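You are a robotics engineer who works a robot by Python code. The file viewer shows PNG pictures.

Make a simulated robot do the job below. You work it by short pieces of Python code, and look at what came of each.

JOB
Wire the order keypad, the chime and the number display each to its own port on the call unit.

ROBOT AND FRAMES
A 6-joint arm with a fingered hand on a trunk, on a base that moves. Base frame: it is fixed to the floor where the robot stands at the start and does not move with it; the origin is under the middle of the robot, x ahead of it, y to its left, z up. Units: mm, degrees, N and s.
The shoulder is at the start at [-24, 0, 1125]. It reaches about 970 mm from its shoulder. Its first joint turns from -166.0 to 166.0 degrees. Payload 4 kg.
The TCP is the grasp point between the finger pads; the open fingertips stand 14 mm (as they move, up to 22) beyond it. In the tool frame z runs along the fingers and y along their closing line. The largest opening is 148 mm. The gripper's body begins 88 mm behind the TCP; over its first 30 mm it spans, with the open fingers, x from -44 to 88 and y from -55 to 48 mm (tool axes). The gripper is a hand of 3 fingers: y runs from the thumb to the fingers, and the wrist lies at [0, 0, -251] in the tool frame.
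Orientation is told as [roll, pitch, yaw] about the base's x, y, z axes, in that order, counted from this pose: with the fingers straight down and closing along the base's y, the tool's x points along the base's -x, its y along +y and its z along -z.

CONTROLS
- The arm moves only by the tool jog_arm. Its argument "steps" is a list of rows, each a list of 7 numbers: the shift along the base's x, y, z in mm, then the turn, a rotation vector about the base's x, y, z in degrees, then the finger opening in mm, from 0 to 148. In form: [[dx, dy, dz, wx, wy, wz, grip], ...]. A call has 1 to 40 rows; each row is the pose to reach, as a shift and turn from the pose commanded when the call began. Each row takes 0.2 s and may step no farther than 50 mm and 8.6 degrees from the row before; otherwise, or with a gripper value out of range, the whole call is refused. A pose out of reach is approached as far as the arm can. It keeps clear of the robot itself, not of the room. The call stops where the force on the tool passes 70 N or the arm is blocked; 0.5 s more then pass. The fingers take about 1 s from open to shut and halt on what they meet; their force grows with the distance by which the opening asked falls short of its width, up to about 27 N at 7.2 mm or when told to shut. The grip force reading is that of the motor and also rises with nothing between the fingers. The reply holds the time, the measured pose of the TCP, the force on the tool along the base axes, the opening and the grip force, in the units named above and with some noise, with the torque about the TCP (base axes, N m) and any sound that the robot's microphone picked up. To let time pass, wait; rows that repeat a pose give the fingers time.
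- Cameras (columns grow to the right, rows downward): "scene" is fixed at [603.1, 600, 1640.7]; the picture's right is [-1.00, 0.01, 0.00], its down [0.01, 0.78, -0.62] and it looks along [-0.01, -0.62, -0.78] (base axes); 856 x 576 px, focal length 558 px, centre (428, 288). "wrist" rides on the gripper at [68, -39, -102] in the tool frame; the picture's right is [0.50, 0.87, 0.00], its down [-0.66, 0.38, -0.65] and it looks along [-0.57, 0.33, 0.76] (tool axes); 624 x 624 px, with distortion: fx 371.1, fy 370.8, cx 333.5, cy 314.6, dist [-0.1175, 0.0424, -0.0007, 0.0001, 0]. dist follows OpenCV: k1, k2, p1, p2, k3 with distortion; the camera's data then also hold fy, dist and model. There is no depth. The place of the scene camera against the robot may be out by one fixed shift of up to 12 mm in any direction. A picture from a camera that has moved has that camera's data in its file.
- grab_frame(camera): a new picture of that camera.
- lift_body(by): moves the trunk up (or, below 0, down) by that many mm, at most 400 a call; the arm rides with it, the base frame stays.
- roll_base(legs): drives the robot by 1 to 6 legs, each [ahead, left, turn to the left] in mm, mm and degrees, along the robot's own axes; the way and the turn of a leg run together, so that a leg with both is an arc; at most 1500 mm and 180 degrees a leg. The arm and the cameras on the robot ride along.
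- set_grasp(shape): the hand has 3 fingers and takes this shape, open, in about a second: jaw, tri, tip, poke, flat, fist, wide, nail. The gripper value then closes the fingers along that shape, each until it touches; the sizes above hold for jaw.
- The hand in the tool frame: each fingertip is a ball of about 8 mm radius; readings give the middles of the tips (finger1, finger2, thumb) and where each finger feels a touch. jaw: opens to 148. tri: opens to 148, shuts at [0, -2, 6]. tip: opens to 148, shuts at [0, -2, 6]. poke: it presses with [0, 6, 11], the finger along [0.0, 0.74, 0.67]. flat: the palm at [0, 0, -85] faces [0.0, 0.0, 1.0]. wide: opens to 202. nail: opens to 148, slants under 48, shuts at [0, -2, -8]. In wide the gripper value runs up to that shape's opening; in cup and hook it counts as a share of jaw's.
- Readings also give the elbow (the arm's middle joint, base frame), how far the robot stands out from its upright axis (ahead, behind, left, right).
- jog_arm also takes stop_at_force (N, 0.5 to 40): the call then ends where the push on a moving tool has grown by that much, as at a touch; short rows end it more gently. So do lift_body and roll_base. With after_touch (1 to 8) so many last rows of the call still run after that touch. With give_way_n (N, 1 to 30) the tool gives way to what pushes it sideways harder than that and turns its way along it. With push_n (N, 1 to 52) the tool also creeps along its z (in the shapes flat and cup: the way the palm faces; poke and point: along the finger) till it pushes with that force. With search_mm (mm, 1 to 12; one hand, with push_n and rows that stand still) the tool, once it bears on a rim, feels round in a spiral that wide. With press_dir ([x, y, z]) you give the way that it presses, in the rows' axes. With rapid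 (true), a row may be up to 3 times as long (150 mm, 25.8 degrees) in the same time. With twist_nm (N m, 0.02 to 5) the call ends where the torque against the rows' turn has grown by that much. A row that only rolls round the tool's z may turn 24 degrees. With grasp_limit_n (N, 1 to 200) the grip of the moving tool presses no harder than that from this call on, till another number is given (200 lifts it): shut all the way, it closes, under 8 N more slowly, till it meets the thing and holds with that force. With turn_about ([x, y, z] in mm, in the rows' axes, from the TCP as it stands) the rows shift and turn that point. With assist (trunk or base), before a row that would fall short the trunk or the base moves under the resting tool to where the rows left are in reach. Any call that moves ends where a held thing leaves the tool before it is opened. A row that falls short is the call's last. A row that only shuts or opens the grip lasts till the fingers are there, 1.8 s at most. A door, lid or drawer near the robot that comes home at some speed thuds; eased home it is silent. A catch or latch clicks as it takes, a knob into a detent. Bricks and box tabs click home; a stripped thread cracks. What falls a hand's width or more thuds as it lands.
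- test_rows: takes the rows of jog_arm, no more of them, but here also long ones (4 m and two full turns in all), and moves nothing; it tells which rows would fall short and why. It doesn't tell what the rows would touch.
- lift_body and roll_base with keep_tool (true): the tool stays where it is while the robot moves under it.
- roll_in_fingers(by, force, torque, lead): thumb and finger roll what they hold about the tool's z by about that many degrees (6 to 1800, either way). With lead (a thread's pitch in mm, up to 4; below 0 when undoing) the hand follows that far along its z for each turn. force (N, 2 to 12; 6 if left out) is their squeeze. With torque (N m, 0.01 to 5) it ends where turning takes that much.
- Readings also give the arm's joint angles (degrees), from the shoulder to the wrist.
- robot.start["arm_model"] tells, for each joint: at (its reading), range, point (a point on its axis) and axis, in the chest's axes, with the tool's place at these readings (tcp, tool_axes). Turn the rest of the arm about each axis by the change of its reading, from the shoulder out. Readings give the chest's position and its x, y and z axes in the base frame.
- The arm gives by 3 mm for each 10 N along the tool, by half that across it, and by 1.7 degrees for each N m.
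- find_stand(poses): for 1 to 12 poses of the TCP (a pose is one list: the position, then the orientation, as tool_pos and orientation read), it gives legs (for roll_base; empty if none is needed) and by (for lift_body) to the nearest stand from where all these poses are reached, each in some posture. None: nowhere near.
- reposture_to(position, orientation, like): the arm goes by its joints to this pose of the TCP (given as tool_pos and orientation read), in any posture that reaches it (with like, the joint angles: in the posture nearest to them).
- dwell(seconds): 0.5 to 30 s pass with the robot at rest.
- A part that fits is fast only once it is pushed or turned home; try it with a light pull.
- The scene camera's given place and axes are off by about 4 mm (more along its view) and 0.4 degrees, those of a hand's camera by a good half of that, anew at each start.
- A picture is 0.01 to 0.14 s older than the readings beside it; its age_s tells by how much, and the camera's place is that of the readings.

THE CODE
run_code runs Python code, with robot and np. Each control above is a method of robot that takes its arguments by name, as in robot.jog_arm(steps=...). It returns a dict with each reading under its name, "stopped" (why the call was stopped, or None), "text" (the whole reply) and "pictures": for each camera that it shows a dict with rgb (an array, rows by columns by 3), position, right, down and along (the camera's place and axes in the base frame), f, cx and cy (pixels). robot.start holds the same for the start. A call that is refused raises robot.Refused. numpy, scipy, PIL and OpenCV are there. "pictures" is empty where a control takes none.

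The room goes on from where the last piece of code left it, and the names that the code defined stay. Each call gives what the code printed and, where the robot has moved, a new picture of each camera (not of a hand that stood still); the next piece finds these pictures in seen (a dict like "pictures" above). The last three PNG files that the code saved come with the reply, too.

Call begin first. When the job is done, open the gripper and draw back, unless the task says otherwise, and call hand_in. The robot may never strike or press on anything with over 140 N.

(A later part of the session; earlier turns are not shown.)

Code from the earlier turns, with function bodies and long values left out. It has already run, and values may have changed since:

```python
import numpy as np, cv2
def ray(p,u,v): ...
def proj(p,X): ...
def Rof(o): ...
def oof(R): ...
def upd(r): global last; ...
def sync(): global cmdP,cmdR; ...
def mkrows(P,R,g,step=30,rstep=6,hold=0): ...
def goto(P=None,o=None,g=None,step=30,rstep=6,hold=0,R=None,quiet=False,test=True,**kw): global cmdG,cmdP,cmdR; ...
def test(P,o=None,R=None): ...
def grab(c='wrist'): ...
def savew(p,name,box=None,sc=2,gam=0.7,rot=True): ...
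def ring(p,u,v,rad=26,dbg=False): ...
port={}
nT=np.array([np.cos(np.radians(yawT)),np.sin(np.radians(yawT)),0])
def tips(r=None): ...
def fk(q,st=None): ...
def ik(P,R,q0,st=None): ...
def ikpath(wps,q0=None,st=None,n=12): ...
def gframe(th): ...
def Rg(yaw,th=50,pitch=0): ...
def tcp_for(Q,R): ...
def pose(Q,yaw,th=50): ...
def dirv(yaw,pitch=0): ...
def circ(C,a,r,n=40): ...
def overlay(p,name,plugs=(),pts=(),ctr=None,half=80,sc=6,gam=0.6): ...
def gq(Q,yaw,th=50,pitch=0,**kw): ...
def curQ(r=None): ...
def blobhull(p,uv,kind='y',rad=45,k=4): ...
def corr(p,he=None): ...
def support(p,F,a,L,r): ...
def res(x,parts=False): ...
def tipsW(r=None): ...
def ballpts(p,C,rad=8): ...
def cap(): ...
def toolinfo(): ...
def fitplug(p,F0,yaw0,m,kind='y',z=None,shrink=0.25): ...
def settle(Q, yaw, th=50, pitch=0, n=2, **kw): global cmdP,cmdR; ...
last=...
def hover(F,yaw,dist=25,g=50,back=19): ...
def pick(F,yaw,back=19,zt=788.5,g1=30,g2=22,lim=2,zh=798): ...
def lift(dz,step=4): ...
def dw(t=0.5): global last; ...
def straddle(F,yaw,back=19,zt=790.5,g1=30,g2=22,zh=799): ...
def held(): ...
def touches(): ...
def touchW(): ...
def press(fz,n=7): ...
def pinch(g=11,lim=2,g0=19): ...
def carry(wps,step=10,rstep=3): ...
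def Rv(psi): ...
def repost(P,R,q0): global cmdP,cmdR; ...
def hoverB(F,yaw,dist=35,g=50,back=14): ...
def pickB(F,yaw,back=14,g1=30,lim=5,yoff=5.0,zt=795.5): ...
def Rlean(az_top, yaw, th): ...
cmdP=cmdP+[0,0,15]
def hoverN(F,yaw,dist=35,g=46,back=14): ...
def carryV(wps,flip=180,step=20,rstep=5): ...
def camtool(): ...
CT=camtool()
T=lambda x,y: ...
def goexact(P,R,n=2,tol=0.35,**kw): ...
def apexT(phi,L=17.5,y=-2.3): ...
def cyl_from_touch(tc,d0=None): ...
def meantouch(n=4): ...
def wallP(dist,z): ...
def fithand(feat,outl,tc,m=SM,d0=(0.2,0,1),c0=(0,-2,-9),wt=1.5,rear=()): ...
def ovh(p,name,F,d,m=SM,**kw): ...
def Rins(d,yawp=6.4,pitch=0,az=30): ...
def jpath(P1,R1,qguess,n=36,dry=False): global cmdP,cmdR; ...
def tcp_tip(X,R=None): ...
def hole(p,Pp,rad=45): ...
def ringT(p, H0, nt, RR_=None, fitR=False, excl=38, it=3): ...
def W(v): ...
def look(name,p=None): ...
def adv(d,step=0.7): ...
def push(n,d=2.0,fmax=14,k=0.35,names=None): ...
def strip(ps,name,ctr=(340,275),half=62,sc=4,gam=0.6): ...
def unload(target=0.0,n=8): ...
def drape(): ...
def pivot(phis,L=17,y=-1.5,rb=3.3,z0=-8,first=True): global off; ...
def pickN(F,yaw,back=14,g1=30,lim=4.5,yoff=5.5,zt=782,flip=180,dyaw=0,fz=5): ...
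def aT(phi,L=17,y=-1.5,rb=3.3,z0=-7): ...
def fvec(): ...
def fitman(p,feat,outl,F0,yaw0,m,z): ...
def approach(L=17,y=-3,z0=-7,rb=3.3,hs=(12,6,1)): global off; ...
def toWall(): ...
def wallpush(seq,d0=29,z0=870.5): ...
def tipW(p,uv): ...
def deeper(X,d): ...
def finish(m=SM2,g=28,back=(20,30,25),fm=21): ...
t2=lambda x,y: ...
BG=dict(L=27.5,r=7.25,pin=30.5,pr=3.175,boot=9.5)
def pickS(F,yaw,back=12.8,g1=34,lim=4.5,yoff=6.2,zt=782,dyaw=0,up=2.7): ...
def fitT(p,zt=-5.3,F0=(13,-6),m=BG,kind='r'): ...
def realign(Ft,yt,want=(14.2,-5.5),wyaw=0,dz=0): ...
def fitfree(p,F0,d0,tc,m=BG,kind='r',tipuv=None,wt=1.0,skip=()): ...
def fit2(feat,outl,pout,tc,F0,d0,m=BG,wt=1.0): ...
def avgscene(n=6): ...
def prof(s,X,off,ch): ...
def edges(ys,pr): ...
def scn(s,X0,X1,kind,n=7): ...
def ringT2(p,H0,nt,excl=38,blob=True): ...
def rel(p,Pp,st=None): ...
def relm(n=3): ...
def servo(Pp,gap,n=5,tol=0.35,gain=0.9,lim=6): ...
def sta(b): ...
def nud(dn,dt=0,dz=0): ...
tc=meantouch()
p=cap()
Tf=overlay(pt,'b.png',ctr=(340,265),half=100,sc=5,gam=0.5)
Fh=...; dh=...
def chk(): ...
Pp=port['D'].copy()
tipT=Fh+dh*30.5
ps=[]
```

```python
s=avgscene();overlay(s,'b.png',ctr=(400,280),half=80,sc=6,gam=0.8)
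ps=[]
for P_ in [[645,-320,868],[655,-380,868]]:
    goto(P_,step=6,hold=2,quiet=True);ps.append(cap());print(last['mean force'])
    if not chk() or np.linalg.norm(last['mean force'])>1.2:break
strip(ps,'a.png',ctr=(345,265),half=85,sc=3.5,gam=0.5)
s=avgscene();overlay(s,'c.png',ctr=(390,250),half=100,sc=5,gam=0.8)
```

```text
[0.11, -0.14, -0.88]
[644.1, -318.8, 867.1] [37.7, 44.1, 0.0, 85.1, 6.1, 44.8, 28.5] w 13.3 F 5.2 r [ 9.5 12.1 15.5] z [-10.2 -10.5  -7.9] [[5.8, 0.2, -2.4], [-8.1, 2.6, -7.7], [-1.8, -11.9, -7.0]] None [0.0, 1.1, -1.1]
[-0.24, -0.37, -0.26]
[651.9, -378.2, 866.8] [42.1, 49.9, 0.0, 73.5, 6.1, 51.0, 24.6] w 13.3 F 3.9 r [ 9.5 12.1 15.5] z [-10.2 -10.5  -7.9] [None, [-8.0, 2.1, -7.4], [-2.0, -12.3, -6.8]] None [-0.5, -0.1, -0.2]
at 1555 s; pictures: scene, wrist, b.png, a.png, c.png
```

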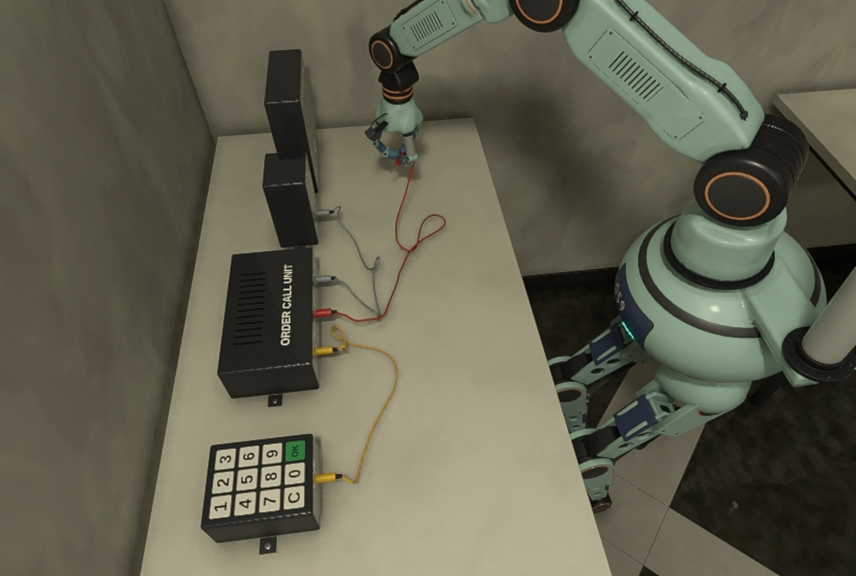

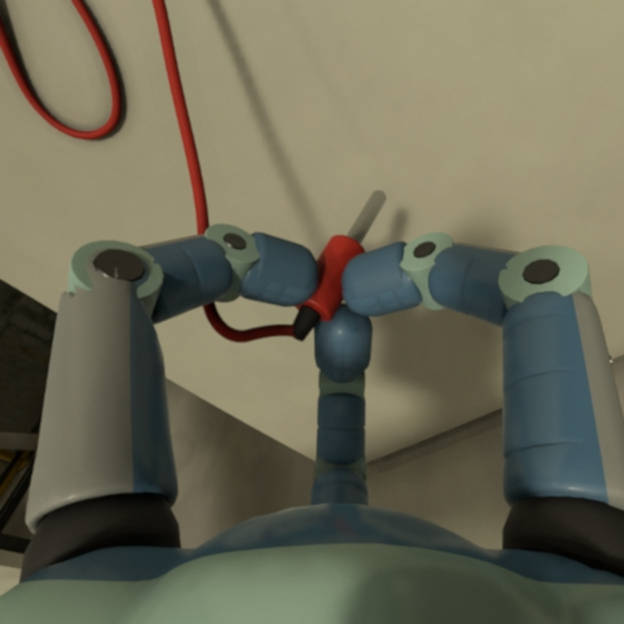

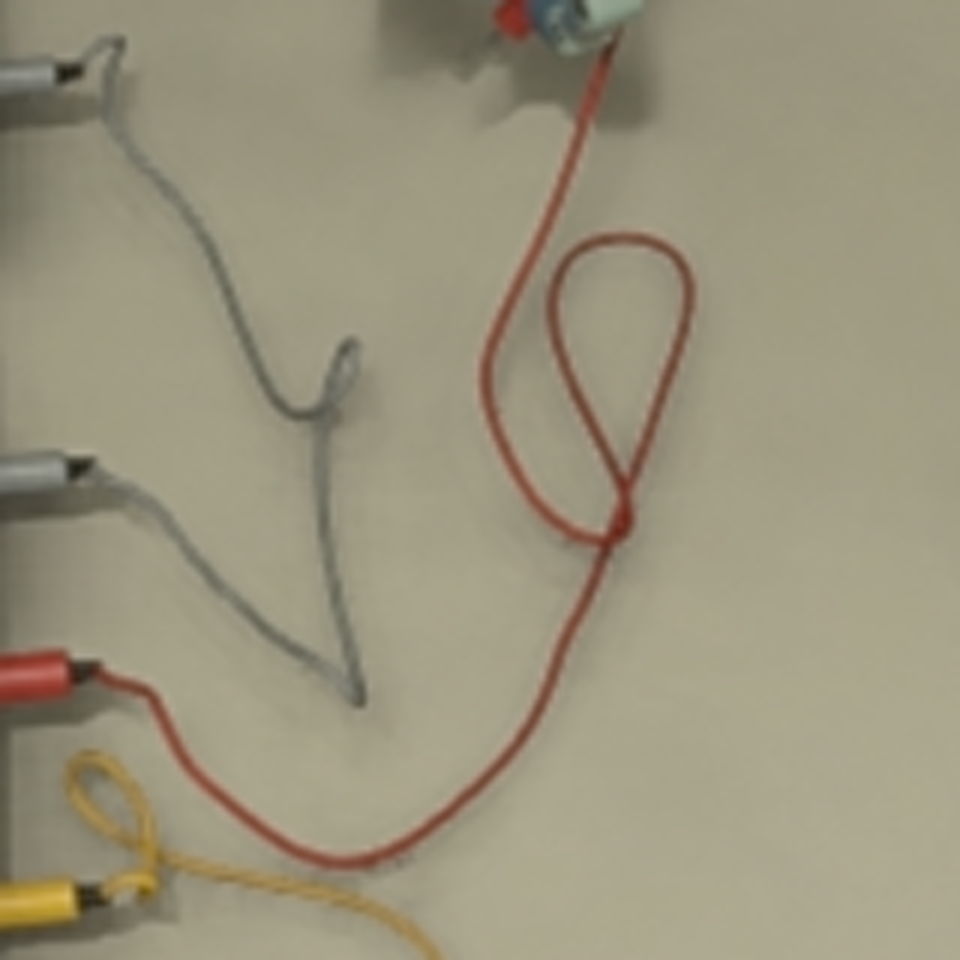

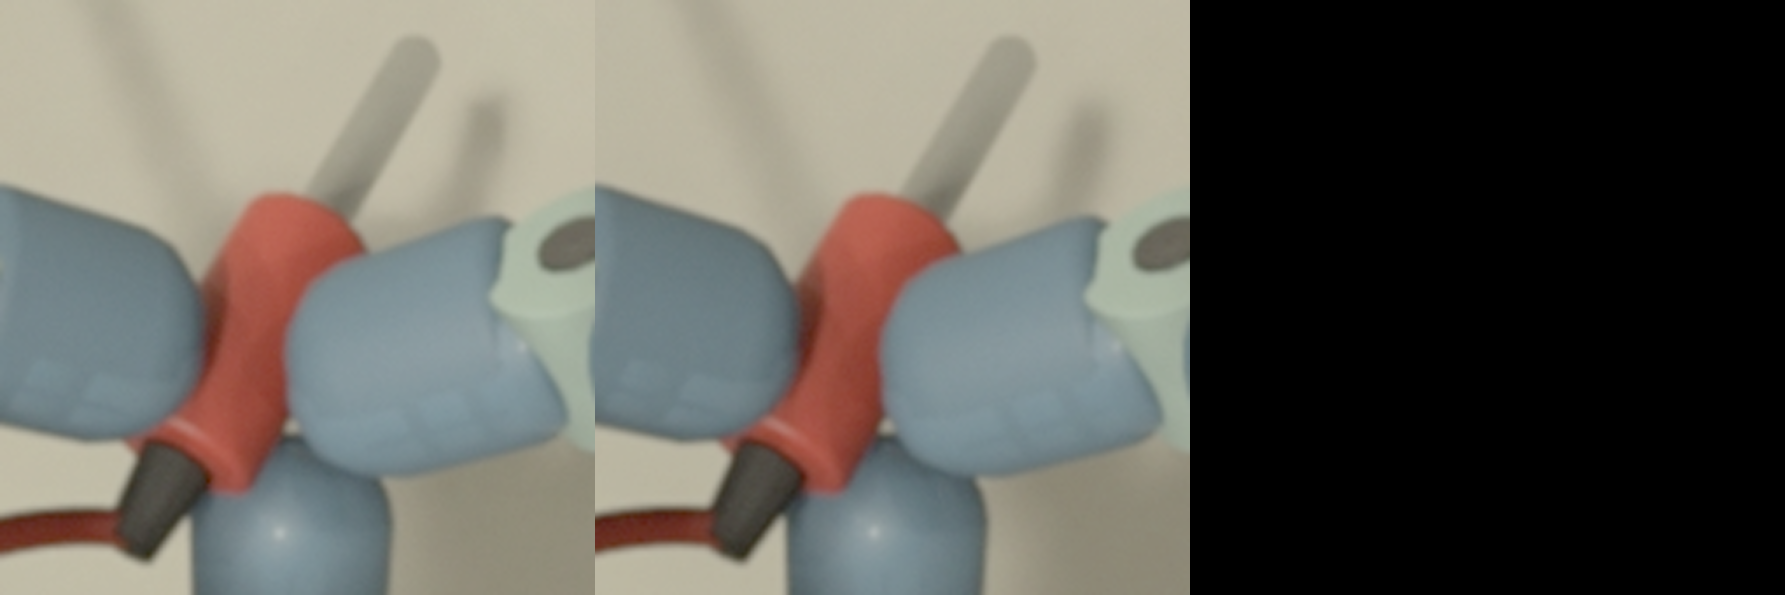

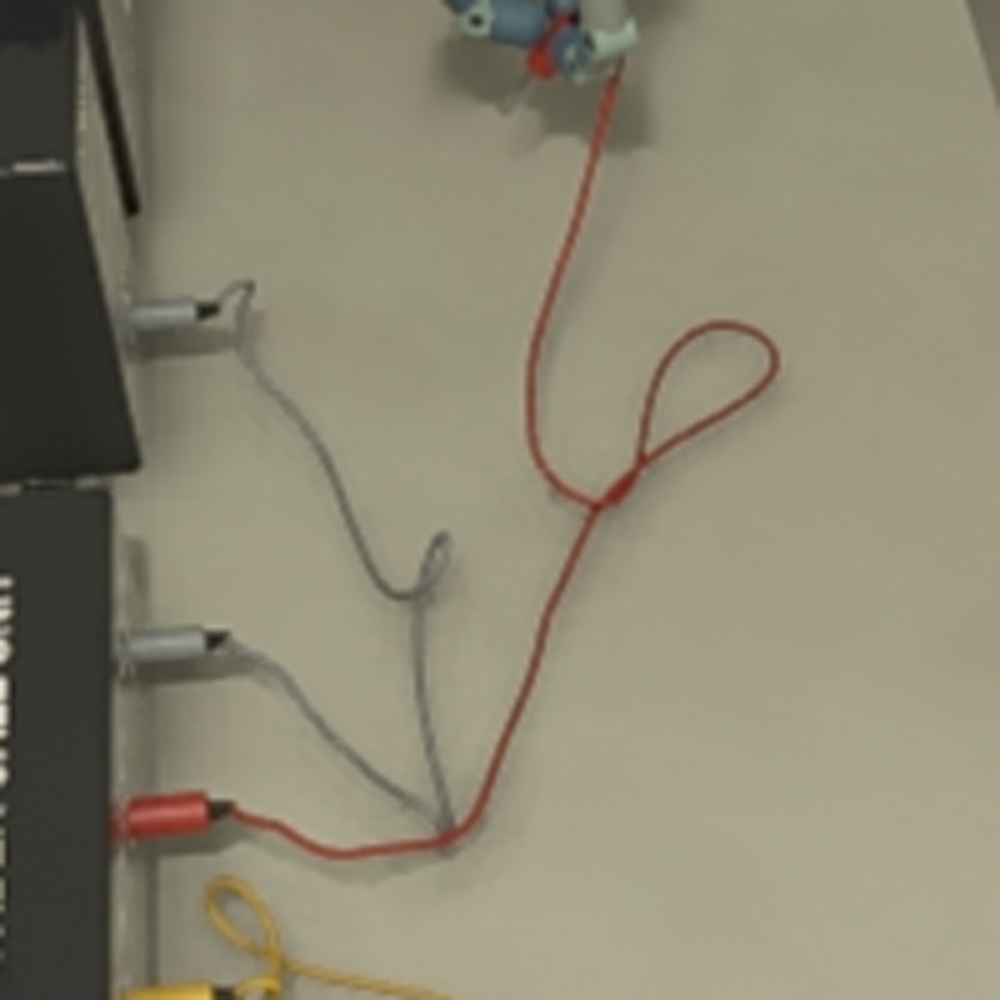

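```python
Ri=Rins(dh,az=25)
r=jpath(tcp_tip(Pp-nT*70,Ri)+[0,0,30],Ri,[54,65,0,70,-80,-45,110],n=38)
chk();dw(0.5);print(last['mean force'])
p=cap();pt=dict(CT);pt['rgb']=p['rgb']
R=Rof(last['orientation']);H0=R.T@(Pp-np.array(last['tool_pos']))
strip([ps[-1],p],'a.png',ctr=(345,265),half=85,sc=3.5,gam=0.5)
```

```text
jpath [42. 50.  0. 72.  6. 52. 24.] -> [ 56.  63.   0.  73. -82. -47. 112.]
max step 2.8
every row is in reach
{'stopped': None, 'time_s': 1563.1, 'tool_pos': [736.6, -476.6, 853.6], 'orientation': [34.7, 48.5, -134.2], 'wrist_force': [0.0, -0.1, 1.0], 'moment': [0.02, 0.01, -0.02], 'gripper_width': 14.0, 'gripper_force': 4.5, 'joint angles': [56.2, 63.0, 0.0, 73.9, -81.9, -46.9, 112.1]}
[736.6, -476.6, 853.6] [56.2, 63.0, 0.0, 73.9, -81.9, -46.9, 112.1] w 14.0 F 4.5 r [10.8 11.4 15.5] z [-10.  -10.9  -7.9] [None, [-7.0, 2.1, -7.0], [-2.1, -12.8, -7.6]] None [0.0, -0.1, 1.0]
[-0.04, 0.16, -0.12]
at 1564 s; pictures: scene, wrist, a.png
```

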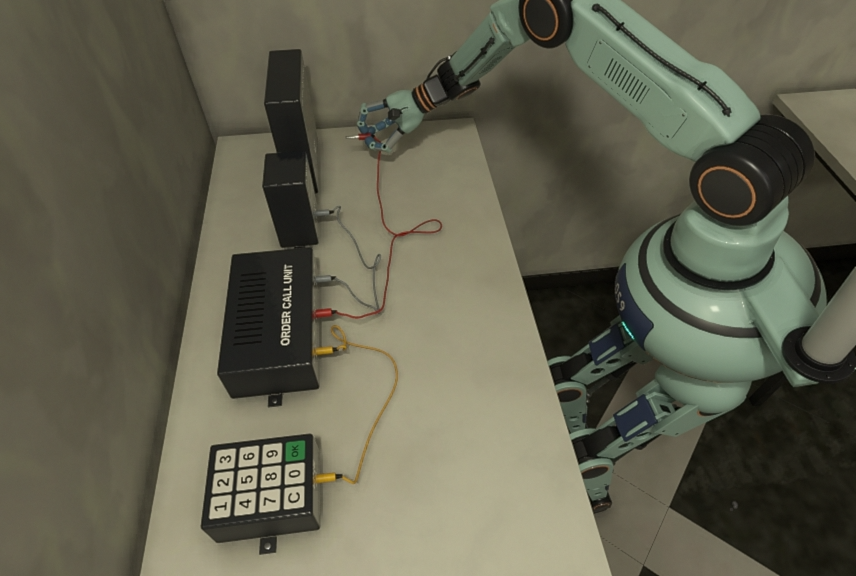

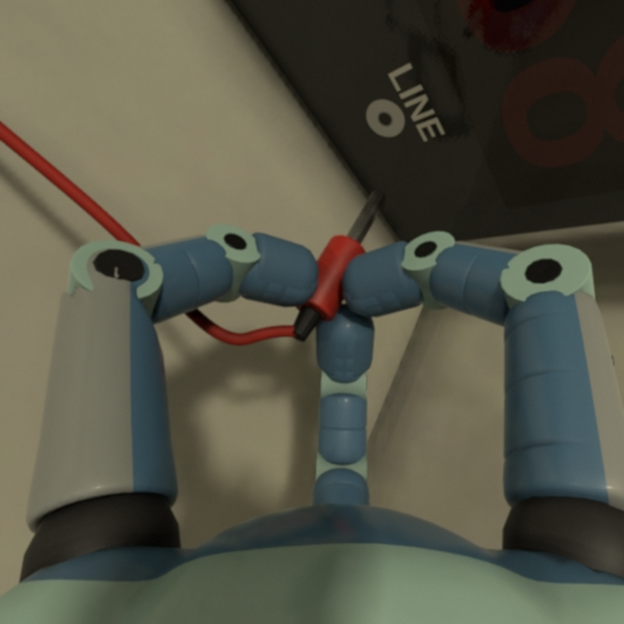

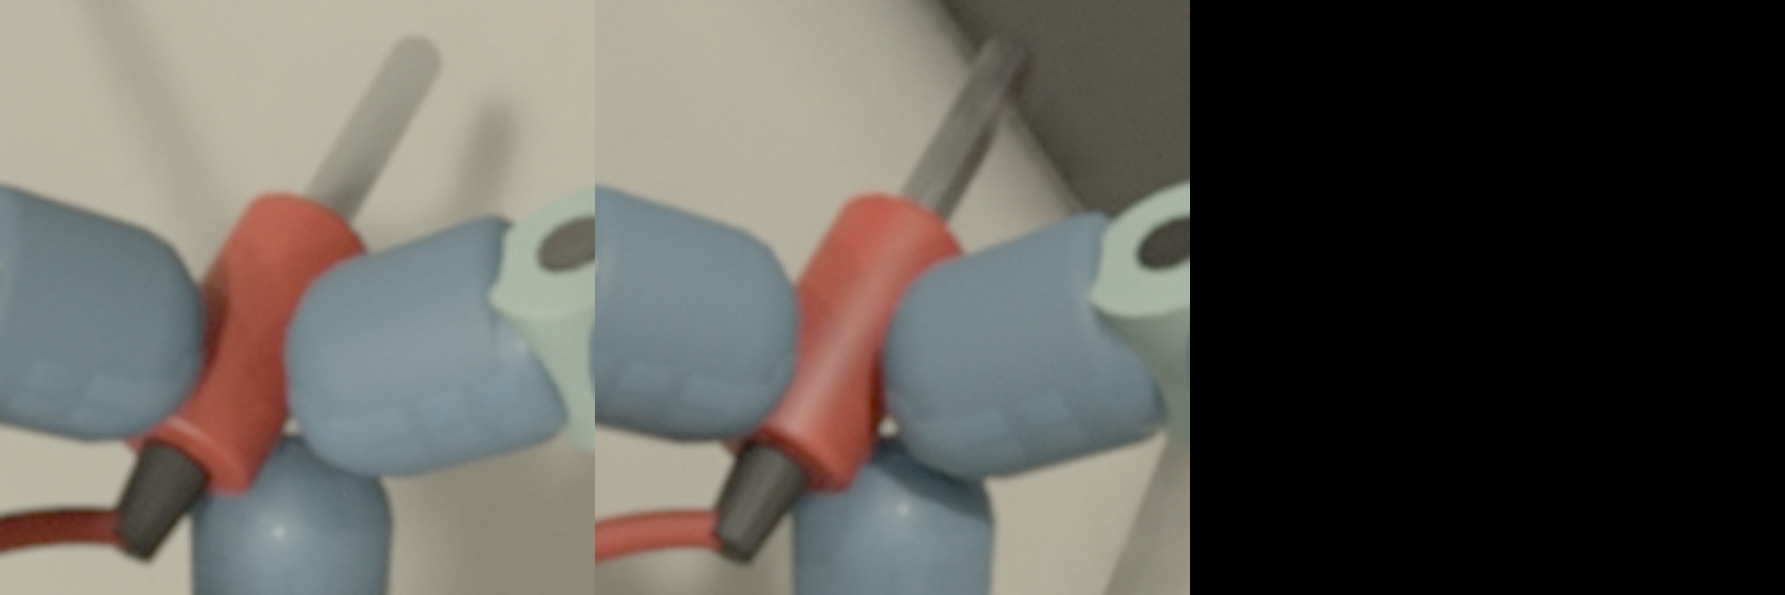

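```python
tipT=deeper(Fh+dh*30.5,1.5)
r=goto(tcp_tip(Pp-nT*25,Ri),R=Ri,step=4,hold=3,quiet=True,stop_at_force=4);chk()
H,v,k,e,sd=relm();R=Rof(last['orientation']);Hw=np.array(last['tool_pos'])+R@H;print(v,k,e,sd,Hw,Pp)
p=cap();pt=dict(CT);pt['rgb']=p['rgb']
Tf=overlay(pt,'a.png',plugs=[(Fh,dh,BG)],pts=[tipT,H,H-R.T@nT*10,H-R.T@nT*20],ctr=(365,230),half=125,sc=4,gam=0.5)
s=avgscene();overlay(s,'b.png',pts=[Pp,np.array(last['tool_pos'])+R@tipT],ctr=proj(s,Pp)+[25,0],half=50,sc=9,gam=0.6)
```

```text
[779.4, -469.8, 825.2] [52.7, 69.4, 0.0, 64.0, -82.4, -43.9, 116.5] w 13.6 F 4.9 r [10.6 12.6 15.5] z [ -9.2 -10.4  -7.9] [None, [-6.6, 2.0, -8.5], [-2.5, -12.2, -7.8]] None [0.3, 0.8, 0.4]
[26.7  -0.59  1.04] 74 0.0930091582951732 [0.   0.01 0.  ] [ 852.54 -460.84  824.03] [ 854.1 -462.6  823.7]
at 1567 s; pictures: scene, wrist, a.png, b.png
```

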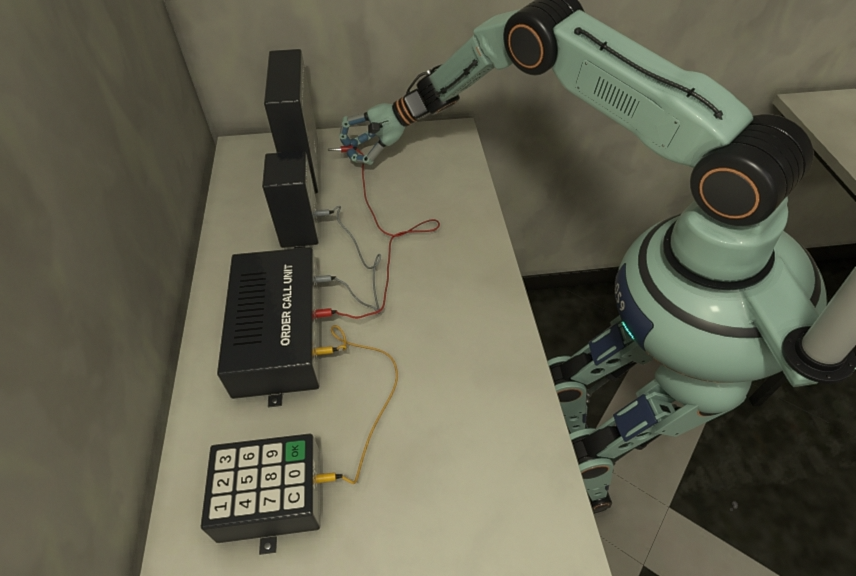

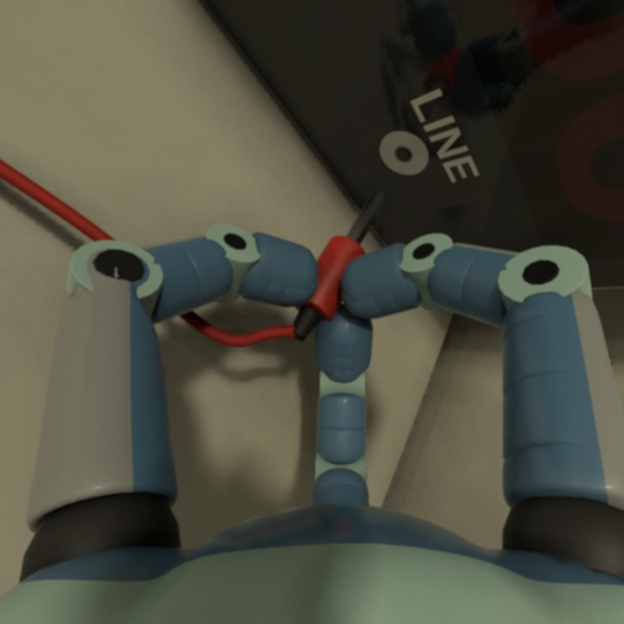

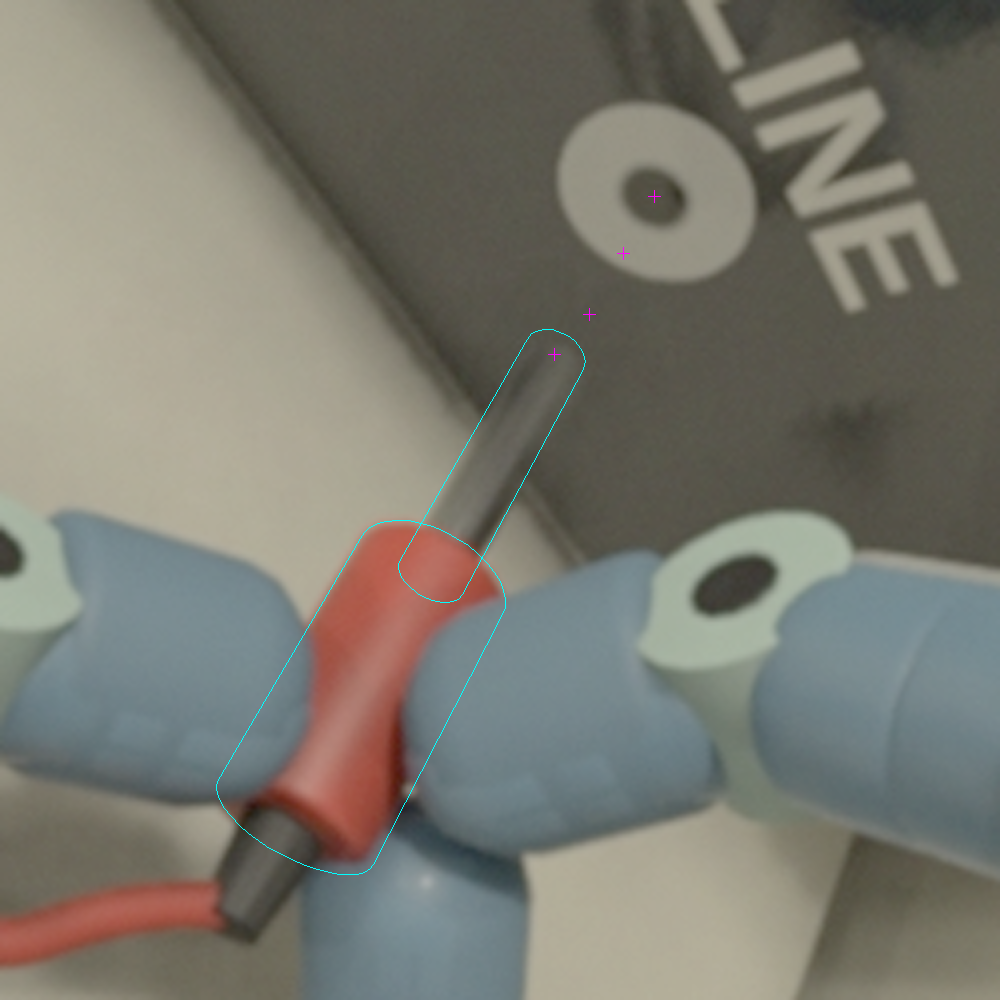

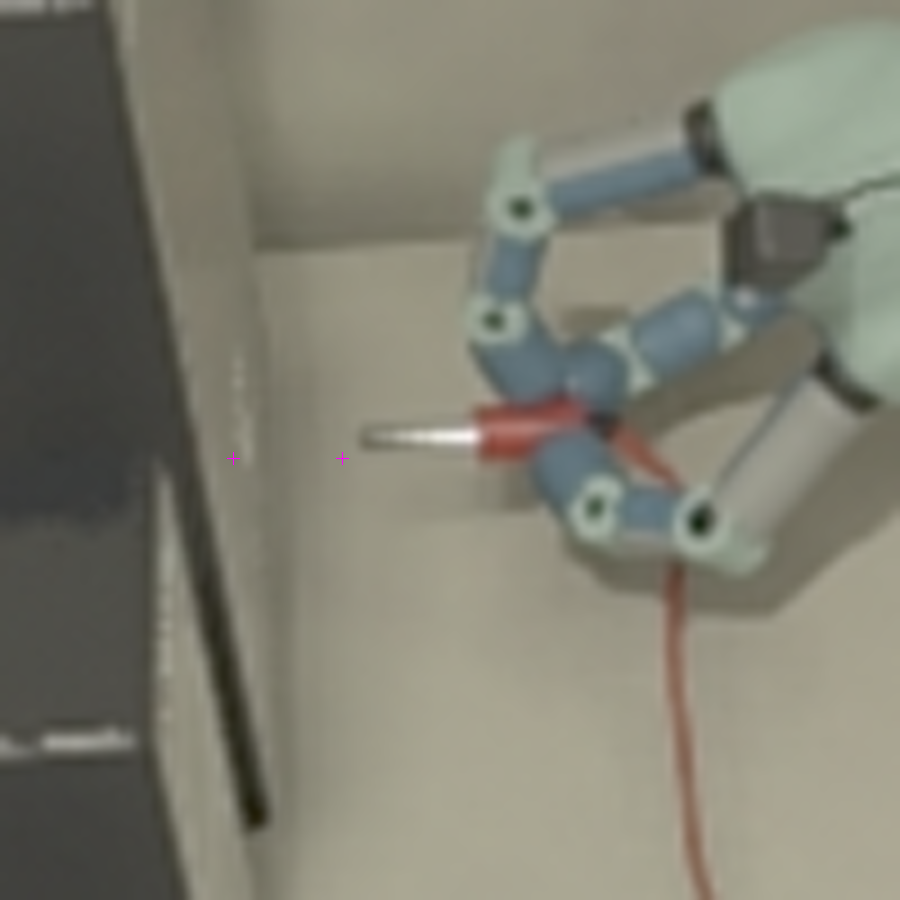

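```python
Pp=np.array([852.8,-461.2,824.0])
p,H,v=servo(Pp,9,n=4)
def avgw(n=6):
    L=[cap() for i in range(n)];p=dict(L[0]);p['rgb']=np.mean([l['rgb'] for l in L],0);return p
p=avgw();pt=dict(CT);pt['rgb']=np.clip(p['rgb']*2.0,0,255);R=Rof(last['orientation']);nt=R.T@nT
gap=(H-tipT)@nt;mir=tipT+2*(gap+0.5)*nt
Tf=overlay(pt,'a.png',pts=[tipT,H,mir],ctr=(385,185),half=65,sc=7,gam=0.7)
Tf=overlay(pt,'b.png',ctr=(385,185),half=65,sc=7,gam=0.7);chk()
```

```text
rel [26.74 -0.6   1.02] sd [0.02 0.01 0.01] 73 0.098 port err [-0.22  0.35  0.01] [-0.08, -0.31, -0.09]
rel [ 9.88 -0.22  0.09] sd [0.01 0.   0.  ] 75 0.096 port err [ 0.99 -0.85 -0.43] [-0.33, 0.06, -0.06]
[797.4, -469.5, 825.7] [51.5, 70.7, 0.0, 60.3, -84.0, -42.8, 119.8] w 13.6 F 4.2 r [10.6 12.6 15.5] z [ -9.2 -10.4  -7.9] [None, [-6.7, 2.4, -7.6], [-2.8, -12.1, -6.5]] None [-0.6, -0.1, -1.0]
at 1570 s; pictures: scene, wrist, a.png, b.png
```

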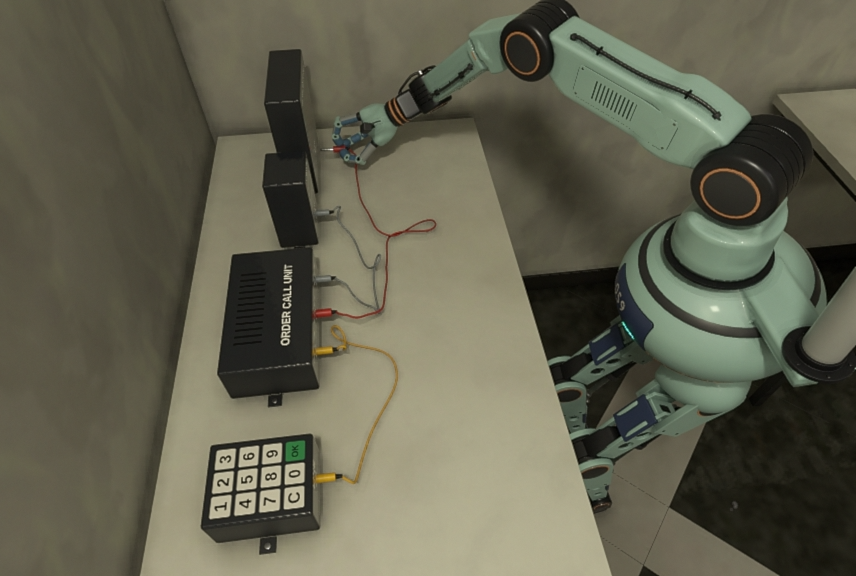

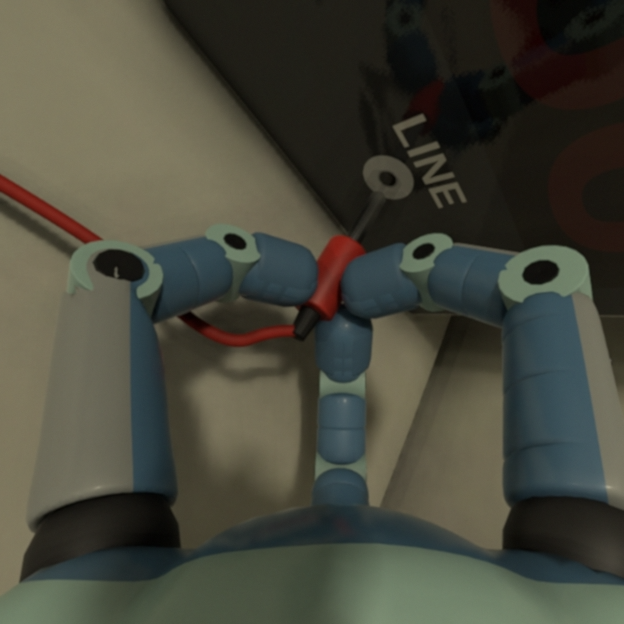

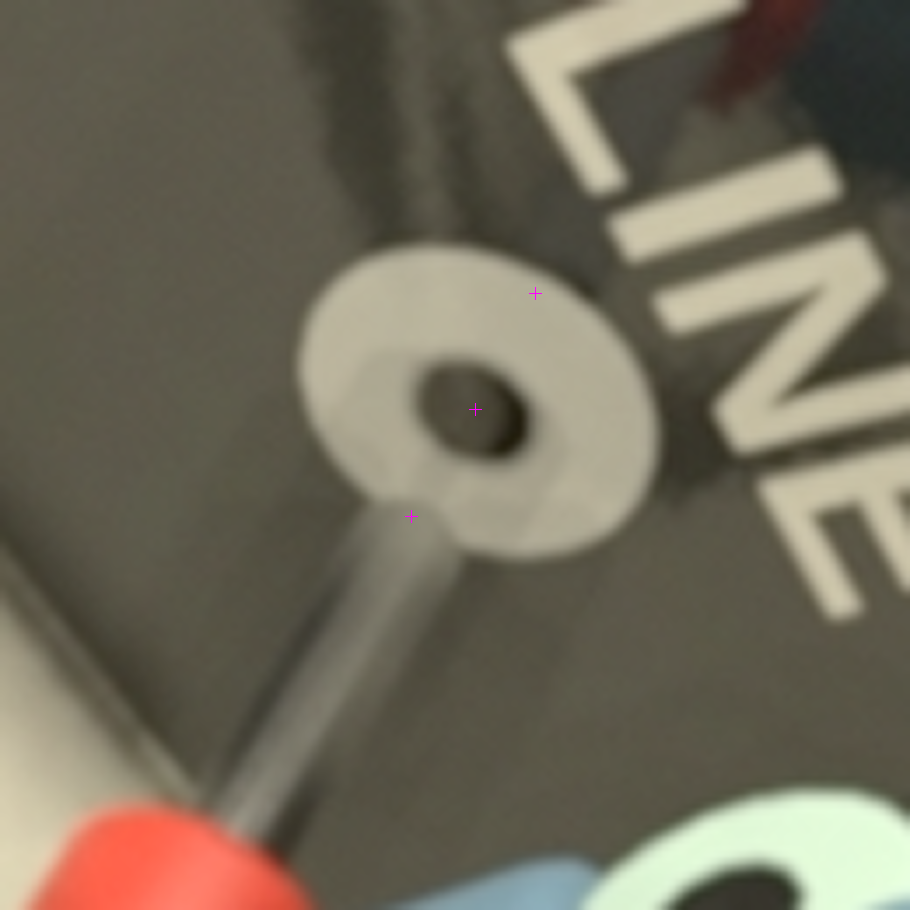

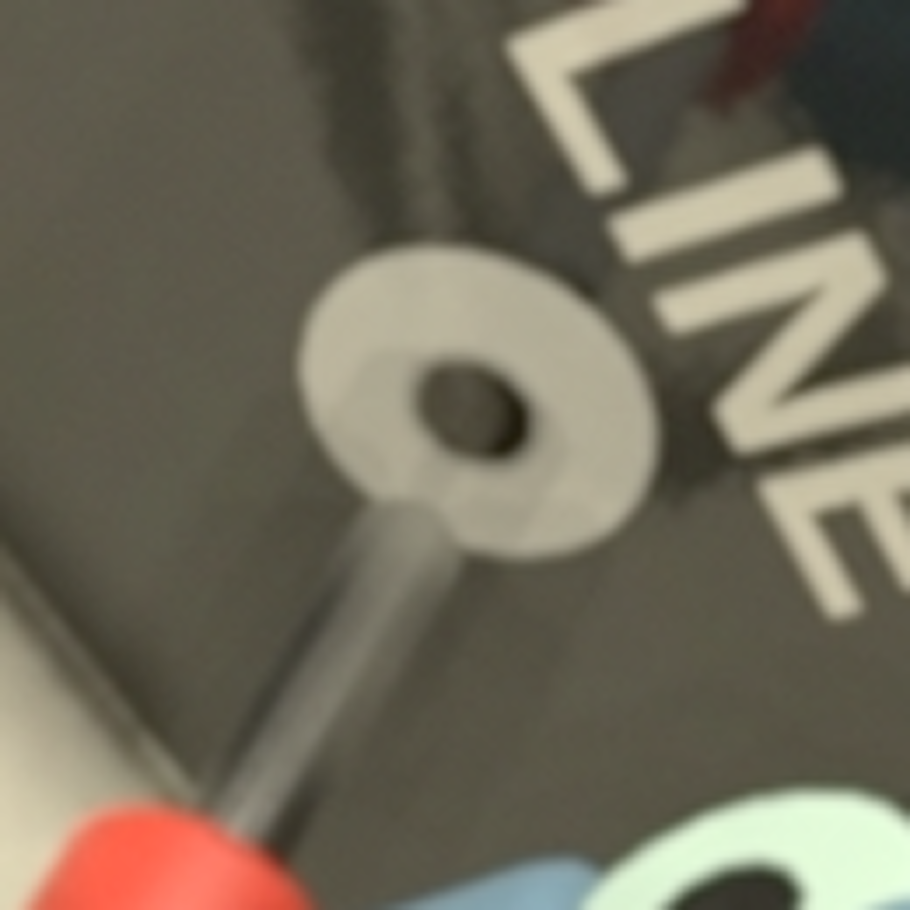

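```python
o_,v_=ray(CT,*Tf(421,521));tipT=o_+v_/np.linalg.norm(v_)*np.linalg.norm(tipT-o_)
p,H,v=servo(Pp,3.5,n=4,tol=0.3)
ps=[p]
for d_ in (2,1.5,1.5,1.5,1.5):
    ps.append(adv(d_));print(touches())
    if -fvec()[0]>1.2:break
for q in ps:q['rgb']=np.clip(q['rgb']*1.8,0,255)
strip(ps,'a.png',ctr=(362,225),half=75,sc=4,gam=0.7)
```

```text
rel [ 9.87  0.31 -0.32] sd [0.02 0.02 0.02] 75 0.088 port err [ 0.99 -0.86 -0.43] [-0.33, 0.06, -0.06]
rel [ 4.03  0.06 -0.03] sd [0.02 0.01 0.02] 75 0.105 port err [ 0.62 -1.15  0.46] [0.11, -0.21, -0.17]
adv 2 rel [2.11 0.22 0.07] 76 F [-0.15  0.07  0.04] w 13.6 F 4.4 r [10.6 12.6 15.5] z [ -9.2 -10.4  -7.9] None []
[None, [-7.0, 1.8, -7.7], [-2.2, -11.6, -6.4]]
adv 1.5 rel [ 1.21  0.26 -0.04] 75 F [-0.03  0.24 -0.28] w 13.6 F 3.7 r [10.6 12.6 15.5] z [ -9.2 -10.4  -7.9] None []
[None, [-7.2, 1.2, -7.7], [-1.7, -11.7, -6.6]]
adv 1.5 rel [-1.14 -0.41  0.16] 76 F [-0.15  0.23 -0.29] w 13.6 F 4.7 r [10.6 12.6 15.5] z [ -9.2 -10.4  -7.9] None []
[None, [-6.8, 2.5, -8.3], [-2.6, -12.1, -7.5]]
adv 1.5 rel [-2.07 -0.32  0.14] 76 F [-0.07 -0.22 -0.24] w 13.6 F 4.1 r [10.6 12.6 15.5] z [ -9.2 -10.4  -7.9] None []
[None, [-6.6, 2.4, -7.9], [-1.5, -12.1, -7.4]]
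adv 1.5 rel [-2.96 -0.27  0.39] 76 F [ 0.06 -0.44  0.04] w 13.6 F 4.6 r [10.6 12.6 15.5] z [ -9.2 -10.4  -7.9] None []
[None, [-6.9, 1.9, -7.4], [-1.3, -12.4, -7.1]]
at 1577 s; pictures: scene, wrist, a.png
```

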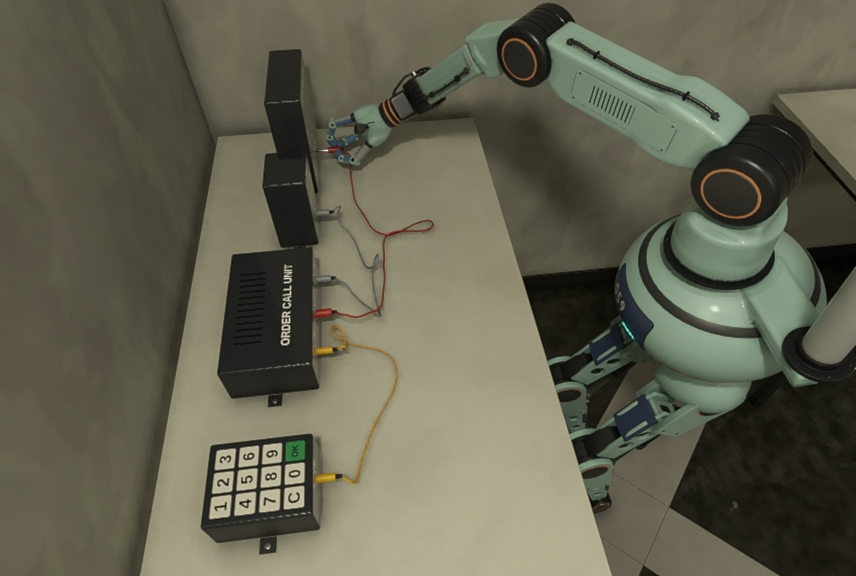

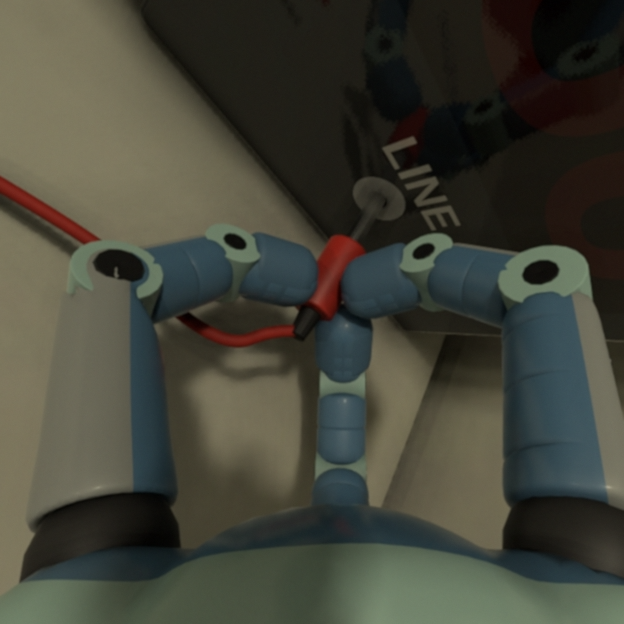

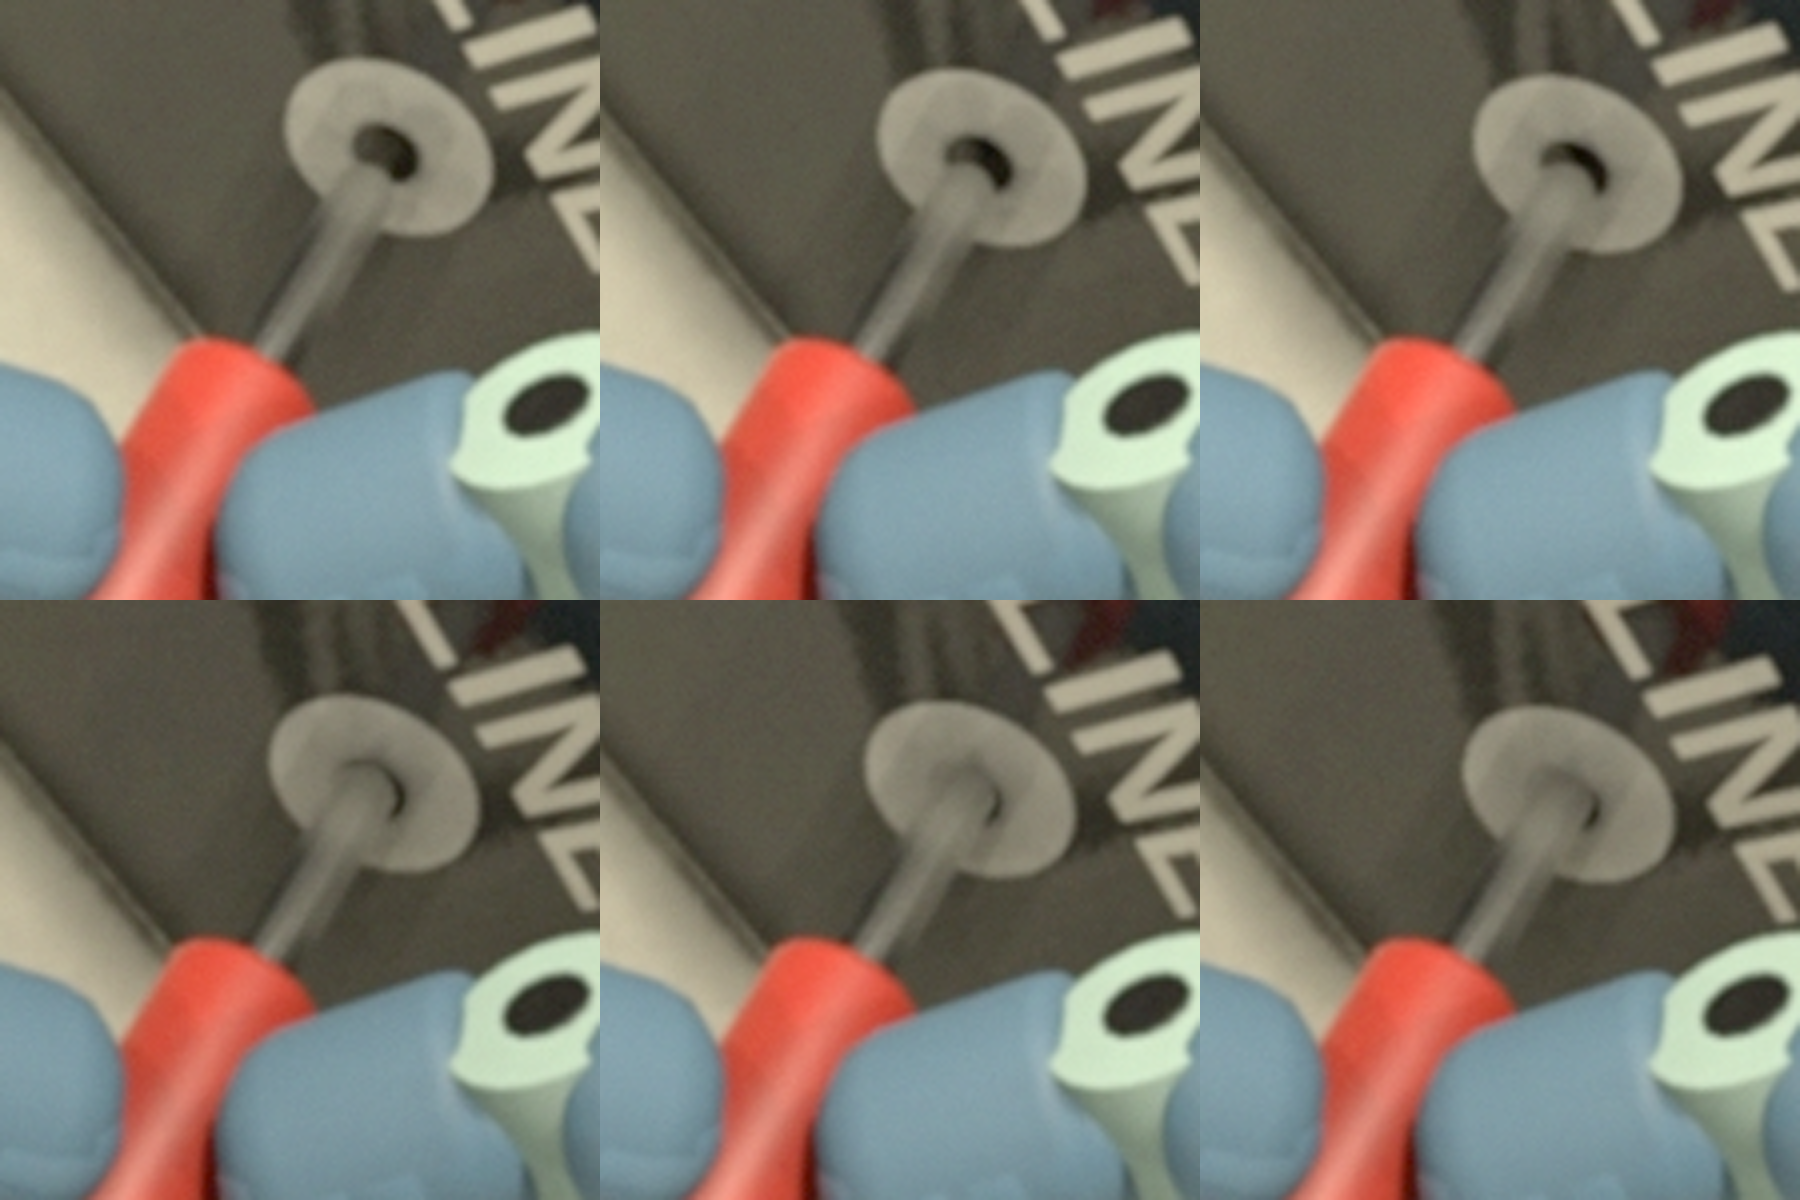

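```python
goto(cmdP+W([1,-0.3,0.2]),step=1,hold=3,quiet=True)
ps=push(8,d=1.5,fmax=3.5)
print(touches())
def br(ps,k=1.8):return [dict(q,rgb=np.clip(q['rgb']*k,0,255)) for q in ps]
strip(br(ps[-6:]),'a.png',ctr=(350,260),half=90,sc=3.3,gam=0.7)
```

```text
push rel [-6.92  0.39  0.54] F [-0.42 -0.05 -0.4 ] pos -40.8 w 13.6 F 4.5 r [10.6 12.6 15.5] z [ -9.2 -10.4  -7.9] None []
push rel [-7.75  0.41  0.44] F [-0.14  0.11 -0.2 ] pos -38.5 w 13.6 F 5.4 r [10.6 12.6 15.5] z [ -9.2 -10.4  -7.9] None []
push rel [-8.72  0.44 -0.08] F [ 0.07  0.24 -0.34] pos -37.9 w 13.6 F 4.0 r [10.6 12.6 15.5] z [ -9.2 -10.4  -7.9] None []
push rel [-10.48   0.62   0.01] F [-0.59  0.37 -0.08] pos -34.8 w 13.6 F 4.3 r [10.6 12.6 15.5] z [ -9.2 -10.4  -7.9] None []
push rel [-11.81   1.1   -0.34] F [-1.77  0.35 -0.02] pos -33.8 w 13.6 F 4.4 r [10.6 12.6 15.5] z [ -9.2 -10.4  -7.9] None []
push rel [-12.2    0.36   0.15] F [-2.94 -0.26  0.05] pos -34.0 w 13.7 F 4.4 r [10.6 12.6 15.5] z [ -9.2 -10.4  -7.9] None []
push rel [-13.82   0.34  -0.29] F [-3.94  0.28 -0.29] pos -32.2 w 13.2 F 4.1 r [10.6 11.1 15.5] z [-9.2 -9.9 -7.9] None []
[None, [-7.3, 1.9, -6.9], [-1.8, -11.9, -6.4]]
at 1588 s; pictures: scene, wrist, a.png
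```

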